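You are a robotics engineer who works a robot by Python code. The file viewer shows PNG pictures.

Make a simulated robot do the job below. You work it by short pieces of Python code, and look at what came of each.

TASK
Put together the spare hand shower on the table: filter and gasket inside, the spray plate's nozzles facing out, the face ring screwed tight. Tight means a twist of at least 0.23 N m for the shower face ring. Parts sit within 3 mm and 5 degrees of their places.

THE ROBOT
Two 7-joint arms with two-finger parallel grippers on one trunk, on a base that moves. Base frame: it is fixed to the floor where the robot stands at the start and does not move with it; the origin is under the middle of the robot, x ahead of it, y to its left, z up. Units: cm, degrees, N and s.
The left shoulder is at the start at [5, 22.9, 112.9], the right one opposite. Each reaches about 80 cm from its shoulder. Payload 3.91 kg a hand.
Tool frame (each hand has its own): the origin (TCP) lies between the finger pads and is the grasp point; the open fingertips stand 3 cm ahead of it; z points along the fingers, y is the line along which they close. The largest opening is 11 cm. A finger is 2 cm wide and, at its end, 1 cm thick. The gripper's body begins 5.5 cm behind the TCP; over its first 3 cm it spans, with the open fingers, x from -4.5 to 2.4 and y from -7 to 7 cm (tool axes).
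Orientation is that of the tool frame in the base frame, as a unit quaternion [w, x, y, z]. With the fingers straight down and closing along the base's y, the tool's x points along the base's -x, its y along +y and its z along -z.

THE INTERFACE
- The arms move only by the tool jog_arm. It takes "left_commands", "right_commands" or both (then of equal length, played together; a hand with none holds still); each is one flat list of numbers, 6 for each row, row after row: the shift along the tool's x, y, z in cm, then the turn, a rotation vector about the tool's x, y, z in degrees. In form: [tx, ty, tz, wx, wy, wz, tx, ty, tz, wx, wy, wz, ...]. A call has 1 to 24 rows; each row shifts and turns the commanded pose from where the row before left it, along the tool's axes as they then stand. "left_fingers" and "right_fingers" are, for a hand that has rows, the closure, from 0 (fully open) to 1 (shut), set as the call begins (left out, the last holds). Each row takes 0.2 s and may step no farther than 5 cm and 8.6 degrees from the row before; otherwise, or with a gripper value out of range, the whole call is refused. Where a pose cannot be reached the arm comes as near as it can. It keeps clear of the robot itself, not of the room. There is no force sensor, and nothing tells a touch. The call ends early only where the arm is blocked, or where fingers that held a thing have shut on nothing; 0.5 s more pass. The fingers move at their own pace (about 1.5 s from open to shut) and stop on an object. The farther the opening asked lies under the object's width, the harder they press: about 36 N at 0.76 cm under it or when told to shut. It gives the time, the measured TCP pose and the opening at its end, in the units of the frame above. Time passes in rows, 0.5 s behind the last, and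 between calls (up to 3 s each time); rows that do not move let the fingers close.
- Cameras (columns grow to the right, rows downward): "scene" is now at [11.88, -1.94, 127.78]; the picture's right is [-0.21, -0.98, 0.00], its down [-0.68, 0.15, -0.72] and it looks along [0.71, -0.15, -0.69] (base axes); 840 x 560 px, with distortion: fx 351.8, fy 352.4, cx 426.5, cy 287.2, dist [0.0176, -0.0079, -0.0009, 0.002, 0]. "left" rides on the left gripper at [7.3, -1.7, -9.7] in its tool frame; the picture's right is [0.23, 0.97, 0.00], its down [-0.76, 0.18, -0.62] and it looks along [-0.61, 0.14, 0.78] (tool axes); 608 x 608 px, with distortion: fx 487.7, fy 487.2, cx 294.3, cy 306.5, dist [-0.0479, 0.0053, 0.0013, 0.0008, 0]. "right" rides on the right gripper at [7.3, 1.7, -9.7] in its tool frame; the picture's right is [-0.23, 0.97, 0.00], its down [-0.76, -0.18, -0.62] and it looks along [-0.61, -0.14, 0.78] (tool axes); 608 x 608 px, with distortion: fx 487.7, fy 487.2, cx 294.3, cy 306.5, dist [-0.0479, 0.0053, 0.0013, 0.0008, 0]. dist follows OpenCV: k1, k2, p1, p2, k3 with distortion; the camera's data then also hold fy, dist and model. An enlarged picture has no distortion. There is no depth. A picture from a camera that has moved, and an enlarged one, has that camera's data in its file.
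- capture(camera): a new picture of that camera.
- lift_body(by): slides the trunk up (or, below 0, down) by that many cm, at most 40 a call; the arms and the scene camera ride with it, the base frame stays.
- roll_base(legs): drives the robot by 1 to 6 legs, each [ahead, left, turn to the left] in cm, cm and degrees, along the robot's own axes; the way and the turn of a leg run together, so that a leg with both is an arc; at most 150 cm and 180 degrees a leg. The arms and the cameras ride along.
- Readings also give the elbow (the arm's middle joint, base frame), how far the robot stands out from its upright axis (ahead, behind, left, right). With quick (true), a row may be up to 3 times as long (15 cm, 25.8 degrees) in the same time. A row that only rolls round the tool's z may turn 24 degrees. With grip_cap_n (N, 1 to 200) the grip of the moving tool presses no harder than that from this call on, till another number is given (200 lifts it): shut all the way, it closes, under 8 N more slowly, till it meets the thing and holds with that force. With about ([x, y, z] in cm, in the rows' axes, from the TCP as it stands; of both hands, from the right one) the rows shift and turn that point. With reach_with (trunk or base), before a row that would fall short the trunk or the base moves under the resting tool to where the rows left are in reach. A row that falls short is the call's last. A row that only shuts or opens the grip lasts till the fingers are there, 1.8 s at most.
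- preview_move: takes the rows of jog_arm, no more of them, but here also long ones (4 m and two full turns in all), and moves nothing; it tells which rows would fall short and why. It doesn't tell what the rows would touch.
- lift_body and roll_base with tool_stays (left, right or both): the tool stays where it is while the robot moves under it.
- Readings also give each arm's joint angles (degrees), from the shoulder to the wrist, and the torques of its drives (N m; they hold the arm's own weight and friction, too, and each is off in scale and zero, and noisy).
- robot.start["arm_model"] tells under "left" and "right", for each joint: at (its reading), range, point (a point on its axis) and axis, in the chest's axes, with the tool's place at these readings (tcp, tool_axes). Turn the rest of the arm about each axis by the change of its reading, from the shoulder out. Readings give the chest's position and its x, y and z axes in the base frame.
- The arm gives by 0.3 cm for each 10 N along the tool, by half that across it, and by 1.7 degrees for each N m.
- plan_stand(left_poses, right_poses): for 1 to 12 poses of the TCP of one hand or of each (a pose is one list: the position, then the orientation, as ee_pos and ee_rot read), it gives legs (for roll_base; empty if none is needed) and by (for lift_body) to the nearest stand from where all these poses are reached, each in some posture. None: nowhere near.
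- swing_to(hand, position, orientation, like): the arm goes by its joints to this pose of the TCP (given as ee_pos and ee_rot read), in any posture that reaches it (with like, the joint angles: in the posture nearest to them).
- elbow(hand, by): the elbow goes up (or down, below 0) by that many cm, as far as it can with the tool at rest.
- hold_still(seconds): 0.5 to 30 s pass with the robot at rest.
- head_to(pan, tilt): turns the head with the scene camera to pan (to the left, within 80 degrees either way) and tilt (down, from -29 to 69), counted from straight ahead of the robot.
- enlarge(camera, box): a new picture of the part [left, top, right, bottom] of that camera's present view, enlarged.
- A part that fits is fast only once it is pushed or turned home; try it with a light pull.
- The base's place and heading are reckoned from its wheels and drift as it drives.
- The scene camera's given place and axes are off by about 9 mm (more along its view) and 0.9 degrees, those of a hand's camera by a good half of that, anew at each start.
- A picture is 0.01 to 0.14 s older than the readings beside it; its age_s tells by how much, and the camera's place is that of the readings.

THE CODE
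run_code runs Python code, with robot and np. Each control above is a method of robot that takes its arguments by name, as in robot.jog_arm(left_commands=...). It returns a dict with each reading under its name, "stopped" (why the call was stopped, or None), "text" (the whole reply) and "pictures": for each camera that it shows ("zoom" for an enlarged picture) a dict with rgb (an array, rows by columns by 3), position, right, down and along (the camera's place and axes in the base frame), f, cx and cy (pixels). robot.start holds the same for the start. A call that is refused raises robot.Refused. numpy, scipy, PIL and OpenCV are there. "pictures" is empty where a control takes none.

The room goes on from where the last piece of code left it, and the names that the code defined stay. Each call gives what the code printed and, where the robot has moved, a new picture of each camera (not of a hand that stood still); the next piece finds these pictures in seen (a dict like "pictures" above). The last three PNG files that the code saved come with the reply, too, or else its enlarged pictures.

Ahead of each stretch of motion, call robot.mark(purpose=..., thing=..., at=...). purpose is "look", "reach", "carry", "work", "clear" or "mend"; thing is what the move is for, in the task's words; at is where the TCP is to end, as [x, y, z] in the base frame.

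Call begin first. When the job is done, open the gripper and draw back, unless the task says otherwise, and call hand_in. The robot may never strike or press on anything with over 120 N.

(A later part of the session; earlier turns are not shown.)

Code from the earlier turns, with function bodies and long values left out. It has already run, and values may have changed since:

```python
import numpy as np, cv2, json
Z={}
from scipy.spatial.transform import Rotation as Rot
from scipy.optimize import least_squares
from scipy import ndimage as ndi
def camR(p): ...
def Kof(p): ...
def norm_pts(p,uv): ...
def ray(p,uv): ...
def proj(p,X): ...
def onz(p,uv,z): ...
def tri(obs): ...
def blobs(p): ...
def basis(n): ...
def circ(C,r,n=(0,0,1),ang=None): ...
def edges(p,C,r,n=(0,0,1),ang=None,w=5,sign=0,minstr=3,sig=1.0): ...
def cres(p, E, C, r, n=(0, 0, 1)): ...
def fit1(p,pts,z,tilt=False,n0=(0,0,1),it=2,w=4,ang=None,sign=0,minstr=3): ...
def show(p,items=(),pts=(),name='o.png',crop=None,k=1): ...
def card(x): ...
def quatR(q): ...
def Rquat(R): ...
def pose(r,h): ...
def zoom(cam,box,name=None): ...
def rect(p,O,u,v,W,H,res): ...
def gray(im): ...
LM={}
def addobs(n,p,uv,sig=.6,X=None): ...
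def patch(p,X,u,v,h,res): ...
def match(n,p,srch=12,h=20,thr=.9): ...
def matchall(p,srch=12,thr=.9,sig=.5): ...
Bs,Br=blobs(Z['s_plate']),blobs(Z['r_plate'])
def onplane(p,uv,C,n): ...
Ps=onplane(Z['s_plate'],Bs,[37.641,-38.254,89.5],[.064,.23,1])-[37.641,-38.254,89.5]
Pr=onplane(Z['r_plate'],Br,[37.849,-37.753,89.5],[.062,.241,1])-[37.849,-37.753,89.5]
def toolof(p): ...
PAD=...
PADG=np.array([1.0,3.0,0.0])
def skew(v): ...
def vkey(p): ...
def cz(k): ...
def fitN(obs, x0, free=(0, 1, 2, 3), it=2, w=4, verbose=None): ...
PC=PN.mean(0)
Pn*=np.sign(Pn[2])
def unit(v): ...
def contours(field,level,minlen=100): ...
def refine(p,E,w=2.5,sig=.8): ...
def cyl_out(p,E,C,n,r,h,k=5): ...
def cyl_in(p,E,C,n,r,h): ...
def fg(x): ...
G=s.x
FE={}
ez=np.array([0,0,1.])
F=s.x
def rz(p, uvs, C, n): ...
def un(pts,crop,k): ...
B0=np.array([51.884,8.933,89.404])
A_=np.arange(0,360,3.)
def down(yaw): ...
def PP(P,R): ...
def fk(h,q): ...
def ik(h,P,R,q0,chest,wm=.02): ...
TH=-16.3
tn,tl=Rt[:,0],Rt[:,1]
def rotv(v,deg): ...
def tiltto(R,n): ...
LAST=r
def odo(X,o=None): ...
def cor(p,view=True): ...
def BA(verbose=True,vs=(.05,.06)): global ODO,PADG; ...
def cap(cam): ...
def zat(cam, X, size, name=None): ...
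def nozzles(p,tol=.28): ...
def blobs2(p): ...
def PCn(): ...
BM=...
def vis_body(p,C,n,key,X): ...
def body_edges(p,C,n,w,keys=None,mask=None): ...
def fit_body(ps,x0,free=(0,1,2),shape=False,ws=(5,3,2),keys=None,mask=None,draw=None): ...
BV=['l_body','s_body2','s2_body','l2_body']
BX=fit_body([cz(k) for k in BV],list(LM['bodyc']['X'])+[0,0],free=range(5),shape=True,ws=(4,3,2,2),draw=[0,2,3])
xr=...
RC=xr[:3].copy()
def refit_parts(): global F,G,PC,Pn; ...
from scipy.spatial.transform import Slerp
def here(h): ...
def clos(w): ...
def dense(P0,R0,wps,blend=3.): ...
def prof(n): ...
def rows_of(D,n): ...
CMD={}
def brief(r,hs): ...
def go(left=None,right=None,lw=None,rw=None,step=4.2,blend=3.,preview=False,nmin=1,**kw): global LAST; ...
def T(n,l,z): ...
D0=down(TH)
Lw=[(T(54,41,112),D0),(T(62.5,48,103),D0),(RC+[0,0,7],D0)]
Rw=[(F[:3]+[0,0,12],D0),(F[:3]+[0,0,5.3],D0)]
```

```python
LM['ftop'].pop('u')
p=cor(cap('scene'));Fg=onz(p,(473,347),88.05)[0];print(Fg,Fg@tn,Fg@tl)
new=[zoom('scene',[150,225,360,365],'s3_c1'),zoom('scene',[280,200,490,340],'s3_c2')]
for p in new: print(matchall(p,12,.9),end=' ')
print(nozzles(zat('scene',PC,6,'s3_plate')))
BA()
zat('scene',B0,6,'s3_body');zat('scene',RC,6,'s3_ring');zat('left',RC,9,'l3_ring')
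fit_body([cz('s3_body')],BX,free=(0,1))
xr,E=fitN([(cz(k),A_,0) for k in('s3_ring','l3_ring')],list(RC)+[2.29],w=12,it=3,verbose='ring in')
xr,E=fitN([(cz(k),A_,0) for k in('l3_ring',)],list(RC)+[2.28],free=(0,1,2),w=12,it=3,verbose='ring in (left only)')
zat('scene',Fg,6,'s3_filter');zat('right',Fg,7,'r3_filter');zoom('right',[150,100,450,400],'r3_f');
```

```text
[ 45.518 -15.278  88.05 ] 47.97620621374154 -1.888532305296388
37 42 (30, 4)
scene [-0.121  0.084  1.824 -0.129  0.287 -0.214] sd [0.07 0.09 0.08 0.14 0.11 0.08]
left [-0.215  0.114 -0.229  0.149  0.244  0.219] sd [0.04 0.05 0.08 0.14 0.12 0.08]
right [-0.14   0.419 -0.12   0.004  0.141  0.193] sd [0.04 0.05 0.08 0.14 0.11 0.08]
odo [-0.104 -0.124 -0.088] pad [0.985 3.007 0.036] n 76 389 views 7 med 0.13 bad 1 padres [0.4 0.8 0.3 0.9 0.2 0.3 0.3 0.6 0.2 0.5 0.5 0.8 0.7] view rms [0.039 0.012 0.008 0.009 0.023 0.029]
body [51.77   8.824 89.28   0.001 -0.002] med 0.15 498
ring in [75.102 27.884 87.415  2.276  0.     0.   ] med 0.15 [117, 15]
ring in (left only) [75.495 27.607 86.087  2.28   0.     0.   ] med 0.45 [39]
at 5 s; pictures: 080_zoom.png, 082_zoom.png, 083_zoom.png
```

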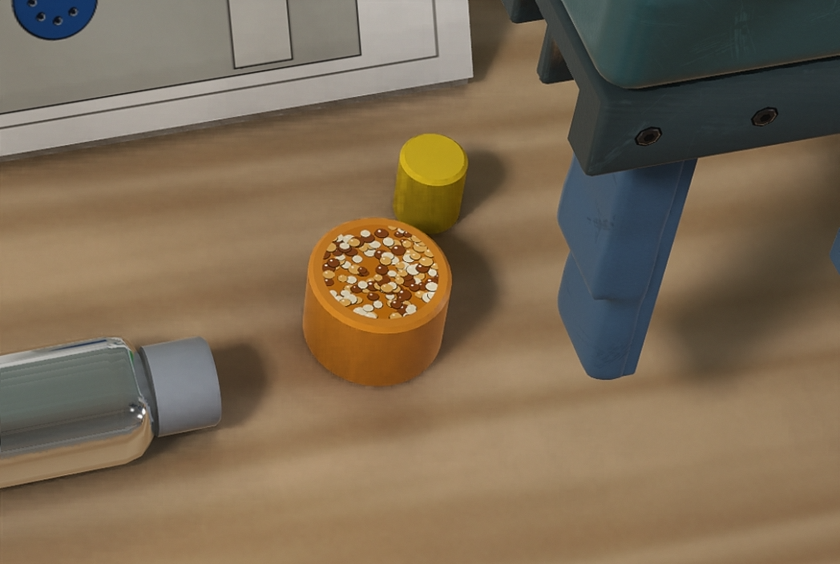

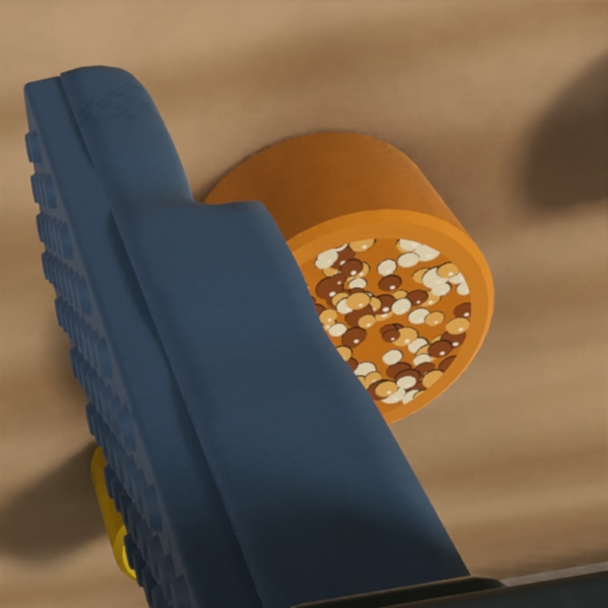

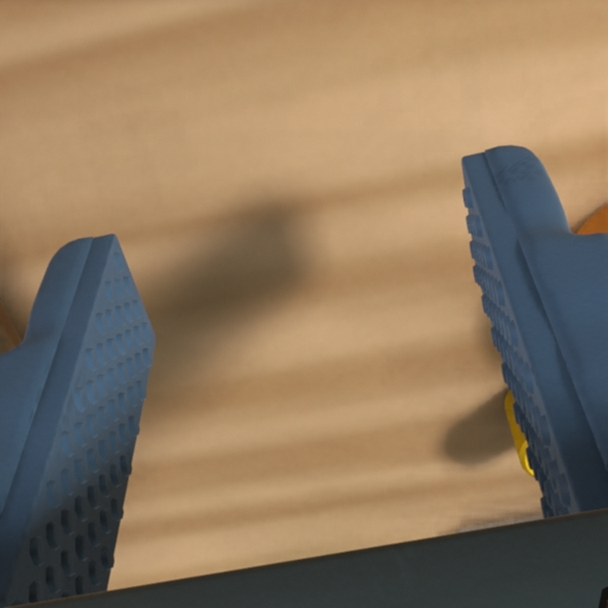

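```python
def filt_edges(p,Xc):
    im=ndi.gaussian_filter(p['rgb'].astype(float),(1,1,0));sat=(im[...,0]-im[...,2])/(im[...,0]+1)
    cs=contours(sat,.68,300);c=max(cs,key=lambda c:cv2.contourArea(cv2.convexHull(c.astype(np.float32))))
    E=refine(p,c);hull=cv2.convexHull(c.astype(np.float32))
    fing=ndi.binary_dilation((im[...,2]-im[...,0]>18),iterations=7);H,W=fing.shape
    ok=np.array([abs(cv2.pointPolygonTest(hull,(float(u),float(v)),True))<2 and 3<u<W-4 and 3<v<H-4 and not fing[int(v),int(u)] for u,v in c])
    return E[ok]
def fres(p,E,C,n=ez):
    return np.min([cres(p,E,C-n*t,1.595,n) for t in np.linspace(.08,1.92,15)]+[cres(p,E,C-n*t,1.515,n) for t in (0,2.0)],0)
def fit_filter(ps,x0,free=(0,1,2),Es=None):
    Es=Es or [filt_edges(p,x0[:3]) for p in ps];x=np.array(list(x0)+[0,0][:5-len(x0)],float);free=list(free)
    def f(y):
        v=x.copy();v[free]=y;return np.concatenate([cyl_out(p,E,v[:3],unit([v[3],v[4],1]),1.595,2.0,15) for p,E in zip(ps,Es)])
    s=least_squares(f,x[free],loss='soft_l1');s=least_squares(f,s.x,loss='cauchy',f_scale=.5);x[free]=s.x;print('filter',x,np.median(abs(s.fun)).round(2),len(s.fun));return x
fs=fit_filter([cz('s3_filter')],Fg,(0,1));fr=fit_filter([cz('r3_filter')],Fg);fr2=fit_filter([cz('r3_filter')],Fg,(0,1));fb=fit_filter([cz('s3_filter'),cz('r3_filter')],Fg)
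p=cor(cap('left'));g=onz(p,[(237,170),(298,112),(360,168),(299,230)],RC[2]).mean(0);print(g)
xr,E=fitN([(cz('l3_ring'),A_,0)],list(g)+[2.28],free=(0,1,2),w=8,it=3,verbose='ring in (left only)')
def pads(P,R,w): return np.array([P+R@[sx*PADG[0],sy*(w/2+PADG[2]),PADG[1]] for sx in(1,-1) for sy in (1,-1)])
P,R=here('right');p=zat('scene',P-[0,0,2],12,'s3_rf');show(cor(p),[pads(P,R,5.01)],name='a.png')
show(cz('r3_f'),[pads(P,R,5.01)],name='b.png')
P,R=here('left');p=zat('scene',P-[0,0,2],16,'s3_lf');show(cor(p),[pads(P,R,9.0)],name='c.png')
```

```text
filter [ 46.221 -14.611  88.05    0.      0.   ] 0.35 228
filter [ 46.114 -14.821  88.031   0.      0.   ] 0.28 246
filter [ 46.101 -14.825  88.05    0.      0.   ] 0.29 246
filter [ 46.391 -14.754  87.694   0.      0.   ] 0.89 474
[74.865 27.717 87.387]
ring in (left only) [75.026 27.69  86.954  2.28   0.     0.   ] med 0.12 [78]
at 5 s; pictures: a.png, b.png, c.png
```

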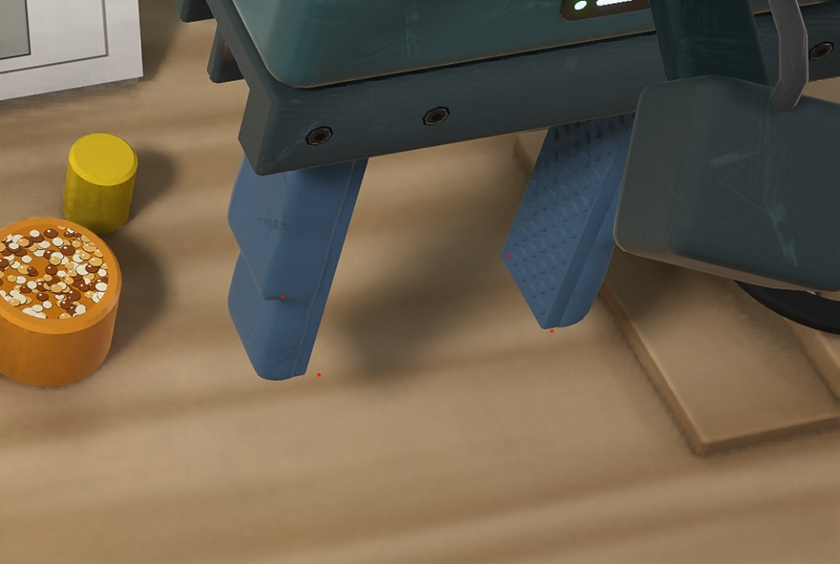

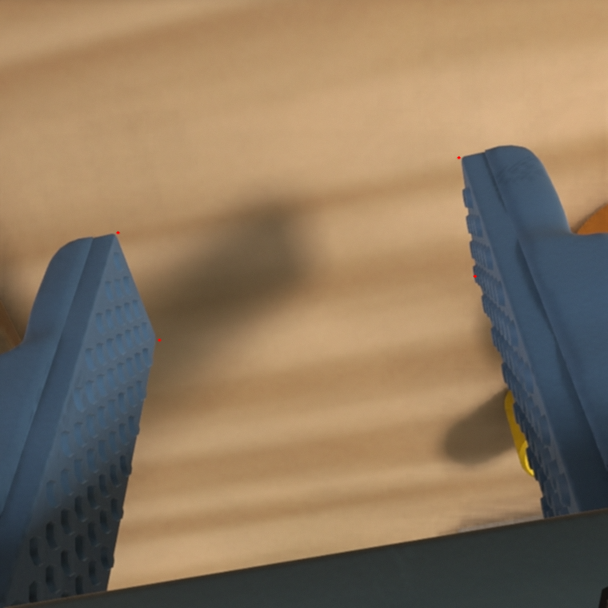

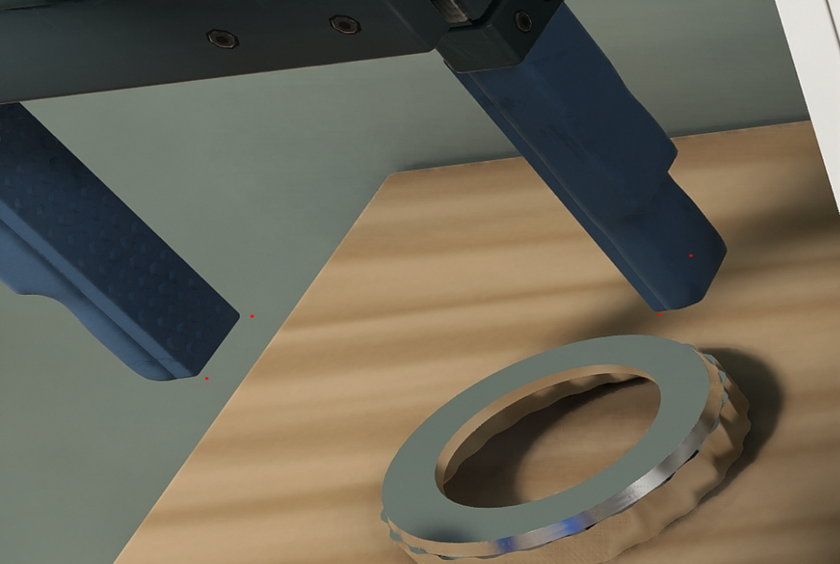

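```python
TR3=toolof(Z['r3_f'])
PAD+=[(Z['r3_f'],TR3,5.0,1,-1,(114.5,232.5),1.5),(Z['r3_f'],TR3,5.0,-1,-1,(156.5,341),1.5),(Z['r3_f'],TR3,5.0,1,1,(461.5,156),1.5),(Z['r3_filter'],TR3,5.0,1,1,(23.5,83.5),2)]
import inspect
BA()
BX=fit_body([cz(k) for k in BV],BX,free=range(5),shape=True,ws=(3,2));print(BM);refit_parts()
fr=fit_filter([cz('r3_filter')],Fg)
tgt=fr[:3]+[0,0,2.5];print(tgt,tgt@tn,tgt@tl)
```

```text
scene [-0.093  0.094  1.745 -0.082  0.258 -0.204] sd [0.07 0.09 0.07 0.14 0.1  0.08]
left [-0.224  0.125 -0.345  0.14   0.269  0.215] sd [0.04 0.05 0.06 0.14 0.12 0.08]
right [-0.151  0.43  -0.21  -0.001  0.177  0.198] sd [0.03 0.05 0.07 0.14 0.11 0.07]
odo [-0.09  -0.109 -0.091] pad [0.995 3.009 0.084] n 76 389 views 8 med 0.13 bad 2 padres [0.9 0.9 0.5 0.9 0.2 0.3 0.5 0.6 0.6 0.8 0.2 0.3 0.7 0.9 0.9 0.9 0.7] view rms [0.036 0.01  0.007 0.009 0.023 0.027]
body [51.695  8.845 89.419  0.    -0.002] med 0.27 2092
{'rim': [2.83, -0.0, 'all'], 'cham': [2.745, -0.096, 'far'], 'ledge': [2.752, -0.897, 'far'], 'well': [1.755, -0.903, 'all'], 'wlow': [1.649, -1.008, 'all'], 'head': [3.443, -1.098, 'all'], 'hole': [0.496, -2.821, 'all'], 'out': [3.046, -0.097, 'far']}
gasket [ 38.827 -31.036  87.809   0.009  -0.014   2.678   1.988   0.312] 0.191141205188901
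filter [ 40.32  -19.489  88.175   1.593   2.002] 0.2187875658247298 [ 40.277 -19.489  88.302]
plate [ 38.554 -38.773  88.333] [0.074 0.227 0.971]
filter [ 46.073 -14.797  88.114   0.      0.   ] 0.28 246
[ 46.073 -14.797  90.614] 48.374082126036235 -1.2709866016565097
at 5 s; pictures: none, as the robot has not moved
```

```python
robot.mark(purpose='reach',thing='filter',at=[round(float(v),1) for v in tgt])
CMD['right']=None
r=go(right=[(tgt+[0,0,2.7],D0),(tgt,D0)],blend=2.5,step=2.5)
p=zat('right',fr[:3],8,'r4_filter');f4=fit_filter([cor(p)],fr[:3]);P,R=toolof(p);print('in tool',R.T@(f4[:3]-P))
p=zat('scene',fr[:3],8,'s4_filter');fit_filter([cor(p)],[46.2,-14.6,F[2]],(0,1));show(cor(p),[pads(P,R,5.01)],name='a.png');show(cz('r4_filter'),[pads(P,R,5.01)],name='b.png')
```

```text
t 6.9 right [46.07, -14.5, 90.51] w 5.01 q [87.9, 41.2, -93.8, 115.1, -93.7, 86.0, -106.5] tq [11.72, 0.01, 5.64, 1.22, -0.06, 0.06, 0.04] elb [27.75, -38.44, 111.59] chest z 112.75
   right at [ 46.001 -14.585  90.627] err [-0.072  0.212  0.013] [0.02 0.1  0.19]
filter [ 46.098 -14.705  87.972   0.      0.   ] 0.75 341
in tool [-0.131 -0.089  2.654]
filter [ 46.169 -14.578  88.175   0.      0.   ] 0.65 160
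at 7 s; pictures: scene, right, a.png, b.png
```

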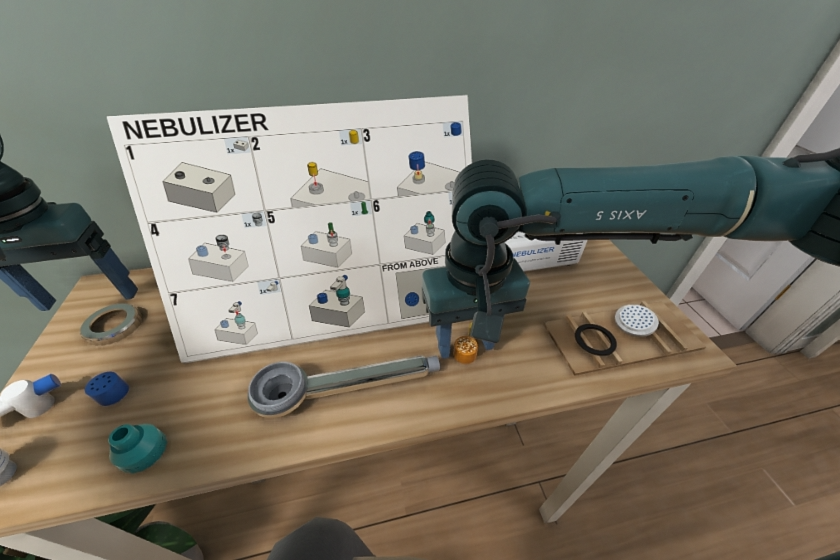

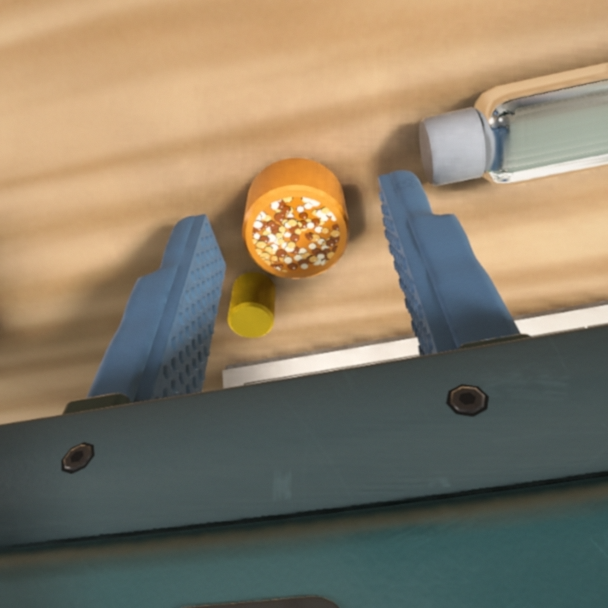

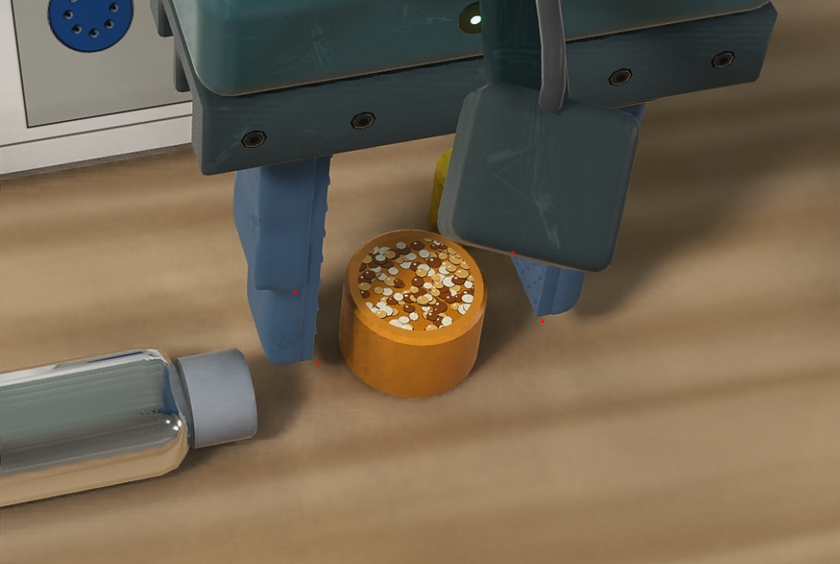

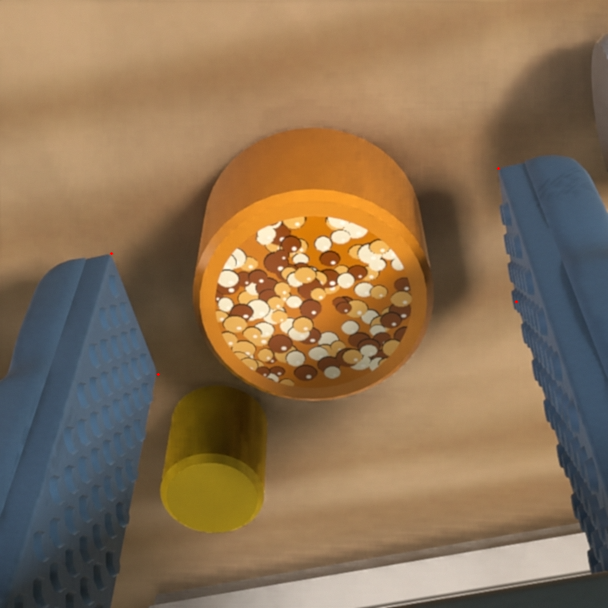

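```python
def search(p,U,N,w,sign=0,minstr=2,sig=1.0):
    im=ndi.gaussian_filter(p['rgb'].astype(float),(sig,sig,0));s=np.arange(-w-1,w+1.01,.25);H,W=im.shape[:2];q=U[:,None]+s[None,:,None]*N[:,None]
    v=np.stack([ndi.map_coordinates(im[...,c],[q[...,1],q[...,0]],order=1) for c in range(3)],-1);g=(v[:,8:]-v[:,:-8])/2
    gs=ndi.gaussian_filter1d(np.linalg.norm(g,axis=2)/1.732 if sign==0 else sign*g.mean(2),1.5,axis=1);i=gs.argmax(1);a=np.arange(len(U))
    ok=(i>0)&(i<gs.shape[1]-1)&(gs[a,i]>minstr)&(q.min((1,2))>1)&(q[...,0].max(1)<W-2)&(q[...,1].max(1)<H-2);i=np.clip(i,1,gs.shape[1]-2)
    d=(gs[a,i-1]-gs[a,i+1])/(2*(gs[a,i-1]-2*gs[a,i]+gs[a,i+1])-1e-12);return U+(s[4+i]+.25*d)[:,None]*N,ok
def fingermask(p,it=6):
    im=ndi.gaussian_filter(p['rgb'].astype(float),(1,1,0));m=(im[...,2]-im[...,0]>.25*im[...,2])&(im[...,2]-im[...,0]>10);return ndi.binary_dilation(ndi.binary_opening(m,iterations=3),iterations=it)
def support(p,C,n,prof_,N):
    U=np.vstack([proj(p,circ(C+n*dz,r,n,np.arange(0,360,1.))) for r,dz in prof_]);d=U@N.T;return d.max(0),U[d.argmax(0)]
FP=[(1.52,0),(1.6,-.08),(1.6,-1.92),(1.52,-2.0)]
def fit_sil(ps,prof_,x0,free=(0,1,2),ws=(8,3,2),name='',draw=False,masks=None):
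    x=np.array(list(x0)+[0,0][:5-len(x0)],float);free=list(free);t=np.radians(np.arange(0,360,2.));N=np.c_[np.cos(t),np.sin(t)];Ms=masks or [fingermask(p) for p in ps]
    for w in ws:
        obs=[]
        for p,M in zip(ps,Ms):
            _,U=support(p,x[:3],unit([x[3],x[4],1]),prof_,N);E,ok=search(p,U,N,w);ui=np.clip(U.round().astype(int),0,[M.shape[1]-1,M.shape[0]-1]);ok&=~M[ui[:,1],ui[:,0]];obs.append((p,E[ok],N[ok]))
        def f(y):
            v=x.copy();v[free]=y;return np.concatenate([(E*Nn).sum(1)-support(p,v[:3],unit([v[3],v[4],1]),prof_,Nn)[0] for p,E,Nn in obs])
        s=least_squares(f,x[free],loss='soft_l1' if w>4 else 'cauchy',f_scale=.6,diff_step=None,x_scale=.1);x[free]=s.x
    print(name,x,'med',np.median(abs(s.fun)).round(2),[len(o[1]) for o in obs])
    if draw:
        for i,(p,E,_) in enumerate(obs): show(p,[circ(x[:3]+unit([x[3],x[4],1])*dz,r,[x[3],x[4],1]) for r,dz in prof_],[E],name=f'sil{i}.png',k=1.5)
    return x
fit_sil([cz(k) for k in('s_filter','r_filter','s2_filter','r2_filter')],FP,F[:3],name='old')
fit_sil([cz(k) for k in('r2_filter',)],FP,F[:3],name='old single')
f4=fit_sil([cz('r4_filter')],FP,f4[:3],name='now',draw=True);print('in tool',R.T@(f4[:3]-P))
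fit_sil([cz('s4_filter')],FP,[46.17,-14.58,88.2],(0,1),name='scene')
```

```text
old [ 40.309 -19.485  88.251   0.      0.   ] med 0.34 [130, 150, 130, 167]
old single [ 40.222 -19.445  88.508   0.      0.   ] med 0.32 [179]
now [ 46.008 -14.65   88.183   0.      0.   ] med 0.41 [149]
in tool [-0.03  -0.06   2.444]
scene [ 46.131 -14.541  88.2     0.      0.   ] med 0.4 [142]
at 7 s; pictures: sil0.png
```

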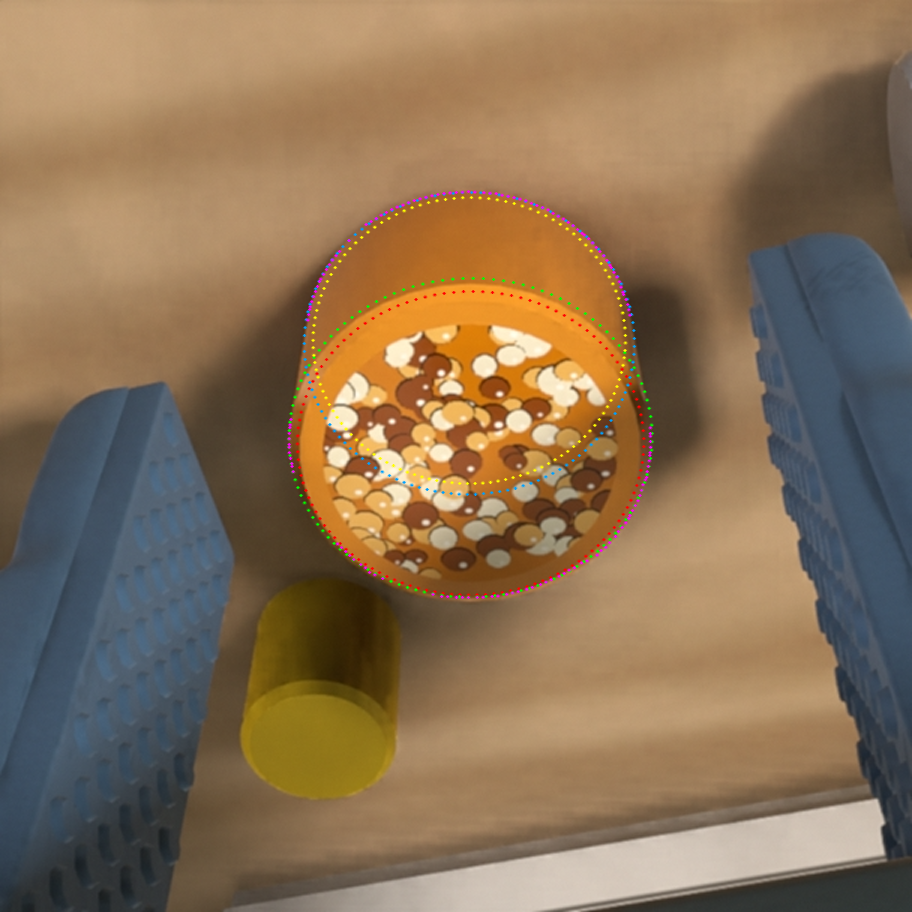

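```python
def grip(h,w,cap_n=None,rows=1):
    global LAST
    a={h+'_commands':[0.]*6*rows,h+'_fingers':clos(w)}
    if cap_n: a['grip_cap_n']=cap_n
    r=robot.jog_arm(**a);LAST=r;brief(r,[h]);return r
BXs=fit_body([cor(zat('scene',BX[:3],6))],BX,free=(0,1))
r=grip('right',0,12)
assert 2.8<r['right_width']<3.4
B=BX[:3].copy();hov=B+[0,0,5.1]
robot.mark(purpose='carry',thing='filter',at=[51.7,8.8,92.6])
r=go(right=[(tgt+[0,0,5.6],D0),(hov+[0,0,1.7],D0),(hov-[0,.2,0],D0)],blend=4,step=3.6)
p=zat('right',B,10,'r5');q=zat('scene',B,9,'s5')
```

```text
body [51.686  8.832 89.419  0.    -0.002] med 0.14 500
t 8.7 right [46.06, -14.51, 90.52] w 3.09 q [87.9, 41.3, -93.8, 115.1, -93.7, 86.0, -106.5] tq [12.01, -0.42, 5.78, 0.98, -0.02, 0.12, 0.01] elb [27.75, -38.44, 111.59] chest z 112.74
t 11.6 right [51.5, 8.9, 94.46] w 3.09 q [92.2, -2.7, -91.1, 86.5, -87.8, 88.9, -91.4] tq [12.67, -0.58, 5.96, 0.15, -0.09, 0.04, -0.01] elb [40.59, -19.01, 114.03] chest z 112.7
   right at [51.557  8.827 94.414] err [-0.138  0.182 -0.105] [-0.    0.06  0.15]
at 12 s; pictures: scene, right, 100_zoom.png, 105_zoom.png, 107_zoom.png
```

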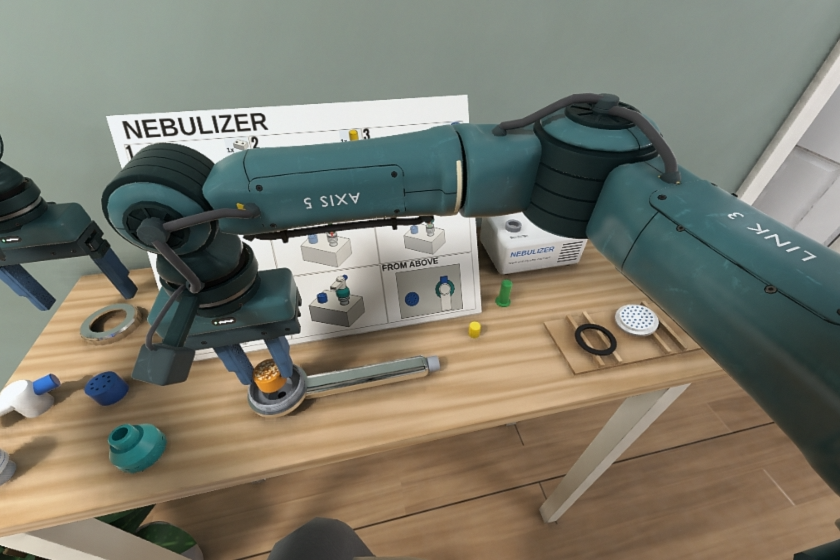

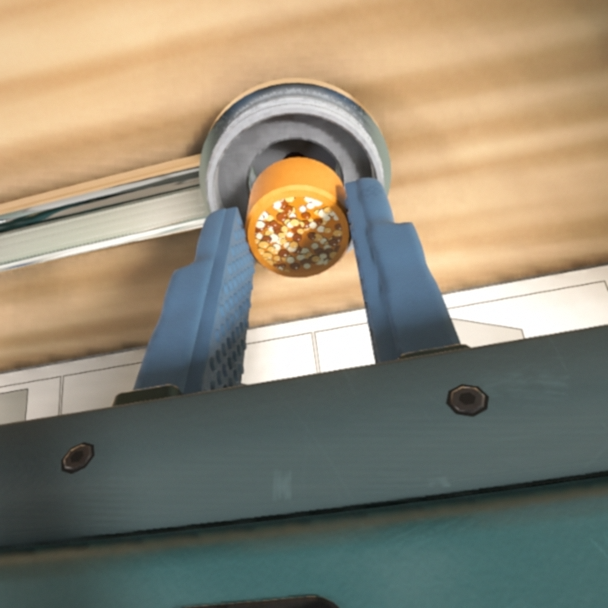

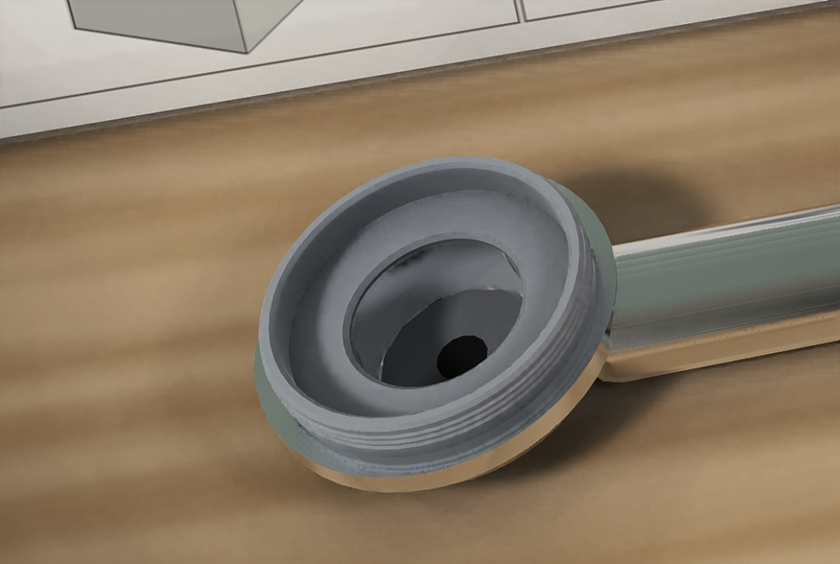

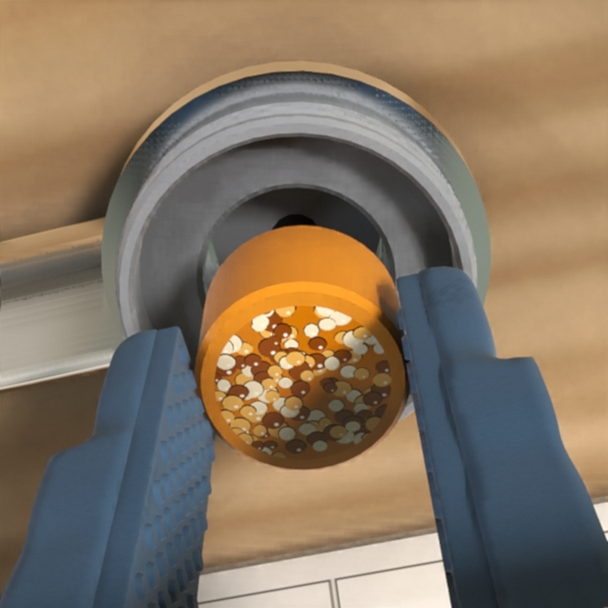

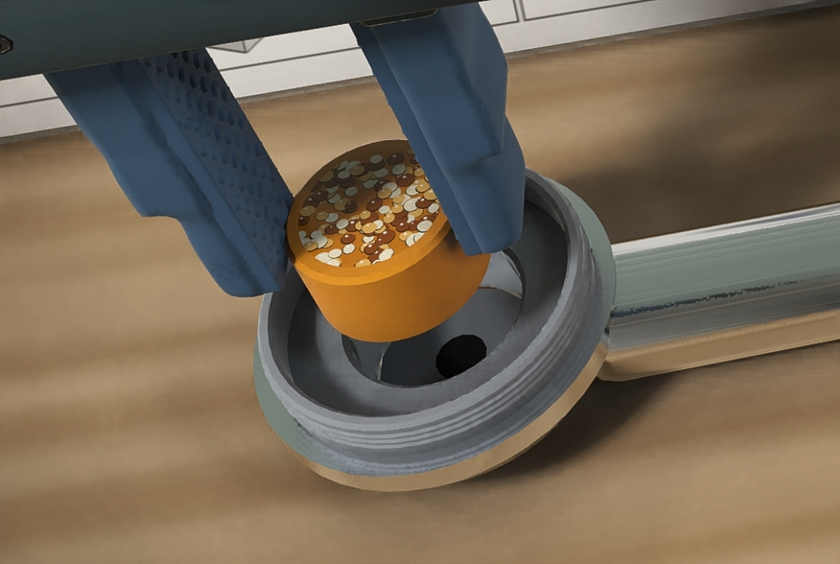

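```python
def shifted(p,d): q=dict(p);q['position']=p['position']+d;return q
def mk_mask(extra=None):
    cache={}
    def mask(p,X):
        k=id(p['rgb'])
        if k not in cache:
            M=fingermask(p)
            if extra is not None:
                m=np.zeros(M.shape,np.uint8);cv2.fillConvexPoly(m,cv2.convexHull(proj(p,extra).astype(np.int32)),1);M=M|ndi.binary_dilation(m>0,iterations=10)
            cache[k]=M
        M=cache[k];ui=np.clip(proj(p,X).round().astype(int),0,[M.shape[1]-1,M.shape[0]-1]);return ~M[ui[:,1],ui[:,0]]
    return mask
def register(ph,ps,extra=None,keys=None,ws=(10,5,3,2),x0=None):
    m=mk_mask(extra);a=fit_body([ps],BX,free=(0,1),mask=m,keys=keys,ws=(4,2));b=fit_body([ph],BX if x0 is None else x0,free=(0,1,2),mask=m,keys=keys,ws=ws,draw=[0])
    return shifted(ph,BX[:3]-b[:3]),shifted(ps,BX[:3]-a[:3]),BX[:3]-b[:3]
P,R=toolof(Z['r5']);f0=P+R@[0,0,2.45]
ph,ps,sh=register(cz('r5'),cz('s5'),np.vstack([circ(f0,1.6),circ(f0-2*ez,1.6)]));print('shift',sh)
for prof_ in (FP,[(1.5,0),(1.6,-.1),(1.6,-2.0),(1.5,-2.1)],[(1.5,0),(1.6,-.1),(1.6,-2.0)]):
    x=fit_sil([ph,ps],prof_,f0+sh,name='both',draw=True);print('  rel',x[:3]-BX[:3],'tool',R.T@(x[:3]-sh-P))
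    x=fit_sil([ph],prof_,f0+sh,name='hand');print('  rel',x[:3]-BX[:3])
    x=fit_sil([ph,ps],prof_,f0+sh,free=range(5),name='tilt');print('  rel',x[:3]-BX[:3])
x,E=fitN([(ph,A_,0),(ps,A_,0)],list(f0+sh)+[1.3],w=5,it=3,verbose='bead disc');print(x[:3]-BX[:3])
```

```text
body [51.699  8.812 89.419  0.    -0.002] med 0.15 282
body [51.656  8.691 89.195  0.    -0.002] med 0.14 172
shift [0.039 0.154 0.224]
both [51.631  8.987 92.192  0.     0.   ] med 0.41 [135, 53]
  rel [-0.064  0.143  2.773] tool [-0.034  0.017  2.446]
hand [51.624  8.993 92.211  0.     0.   ] med 0.36 [131]
  rel [-0.071  0.148  2.793]
tilt [51.593  9.019 92.2   -0.024  0.022] med 0.32 [130, 59]
  rel [-0.102  0.175  2.781]
both [51.664  8.968 92.163  0.     0.   ] med 0.4 [134, 96]
  rel [-0.031  0.123  2.744] tool [-0.071  0.007  2.475]
hand [51.658  8.973 92.182  0.     0.   ] med 0.25 [133]
  rel [-0.037  0.128  2.764]
tilt [51.611  8.997 92.18  -0.031  0.017] med 0.33 [135, 96]
  rel [-0.084  0.152  2.762]
both [51.664  8.968 92.163  0.     0.   ] med 0.4 [134, 96]
  rel [-0.031  0.123  2.744] tool [-0.071  0.007  2.475]
hand [51.658  8.973 92.182  0.     0.   ] med 0.25 [133]
  rel [-0.037  0.128  2.764]
tilt [51.611  8.997 92.18  -0.031  0.017] med 0.33 [135, 96]
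  rel [-0.084  0.152  2.762]
bead disc [51.606  8.98  92.22   1.233  0.     0.   ] med 0.74 [79, 78]
[-0.089  0.135  2.802]
at 12 s; pictures: body0.png, sil0.png, sil1.png
```

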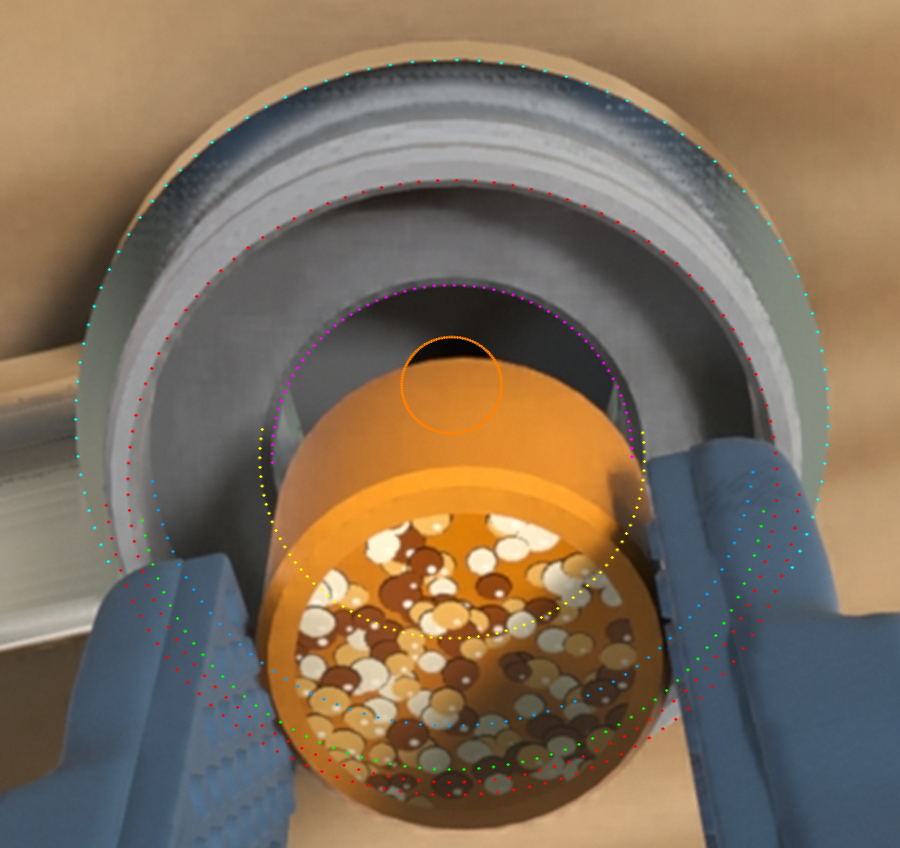

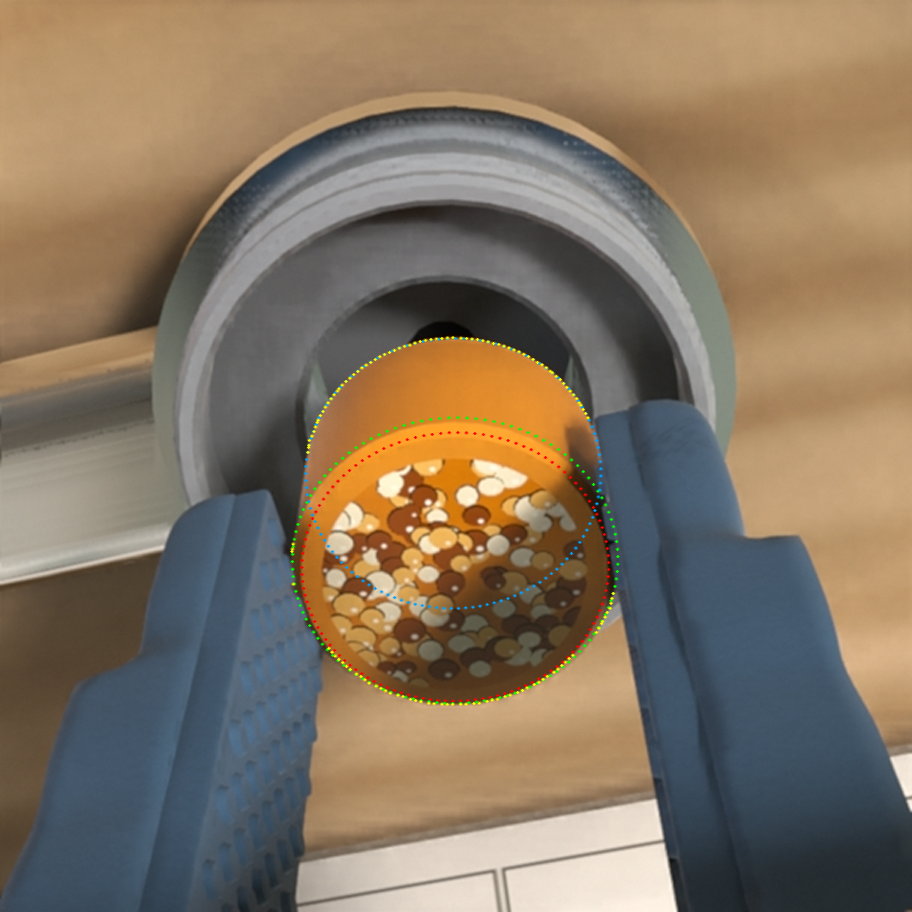

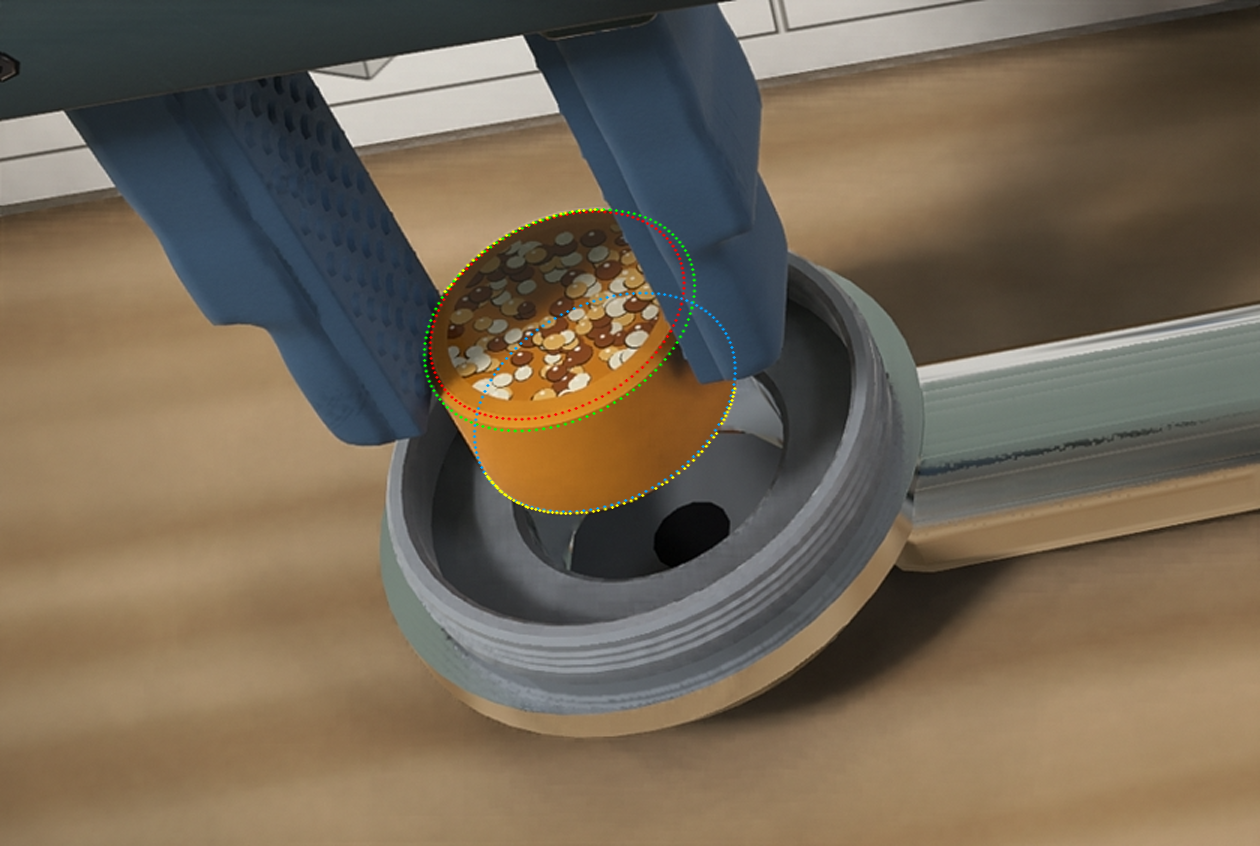

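```python
FP=[(1.5,0),(1.6,-.1),(1.6,-2.0)]
def nudge(h,d,nmin=3,rot=None,**kw):
    P,R=CMD[h] or here(h);return go(**{h:[(P+np.asarray(d,float),R if rot is None else rot@R)]},nmin=nmin,**kw)
nudge('right',[.04,-.125,-1.5])
def meas_filter(g):
    zat('right',B,10,'r5');zat('scene',B,9,'s5');P,R=toolof(Z['r5']);f0=P+R@[-.07,0,2.47]
    ph,ps,sh=register(cz('r5'),cz('s5'),np.vstack([circ(f0,1.6),circ(f0-2*ez,1.6)]),x0=np.r_[BX[:3]-[.04,.15,.22],0,0])
    x=f0+sh;print('rel by tool',x-BX[:3],'sh',sh)
    x=fit_sil([ph,ps],FP,x,ws=(4,2),name='both',draw=True);print('  rel',x[:3]-BX[:3],'tool',R.T@(x[:3]-sh-P))
meas_filter(0)
```

```text
t 12.5 right [51.54, 8.82, 92.82] w 3.09 q [90.8, -2.4, -92.5, 86.6, -89.1, 87.5, -91.5] tq [13.05, -0.44, 6.14, 0.79, -0.08, 0.07, 0.05] elb [40.51, -19.12, 113.04] chest z 112.7
   right at [51.546  8.826 92.86 ] err [-0.189  0.306 -0.159] [0.05 0.15 0.07]
body [51.695  8.813 89.419  0.    -0.002] med 0.15 184
body [51.522  8.881 89.532  0.     0.   ] med 0.49 125
rel by tool [ 0.084 -0.072  0.858] sh [ 0.173 -0.036 -0.113]
both [51.772  8.784 90.283  0.     0.   ] med 0.22 [94, 60]
  rel [ 0.077 -0.06   0.865] tool [-0.06   0.009  2.463]
at 13 s; pictures: scene, right, body0.png, sil0.png, sil1.png
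```

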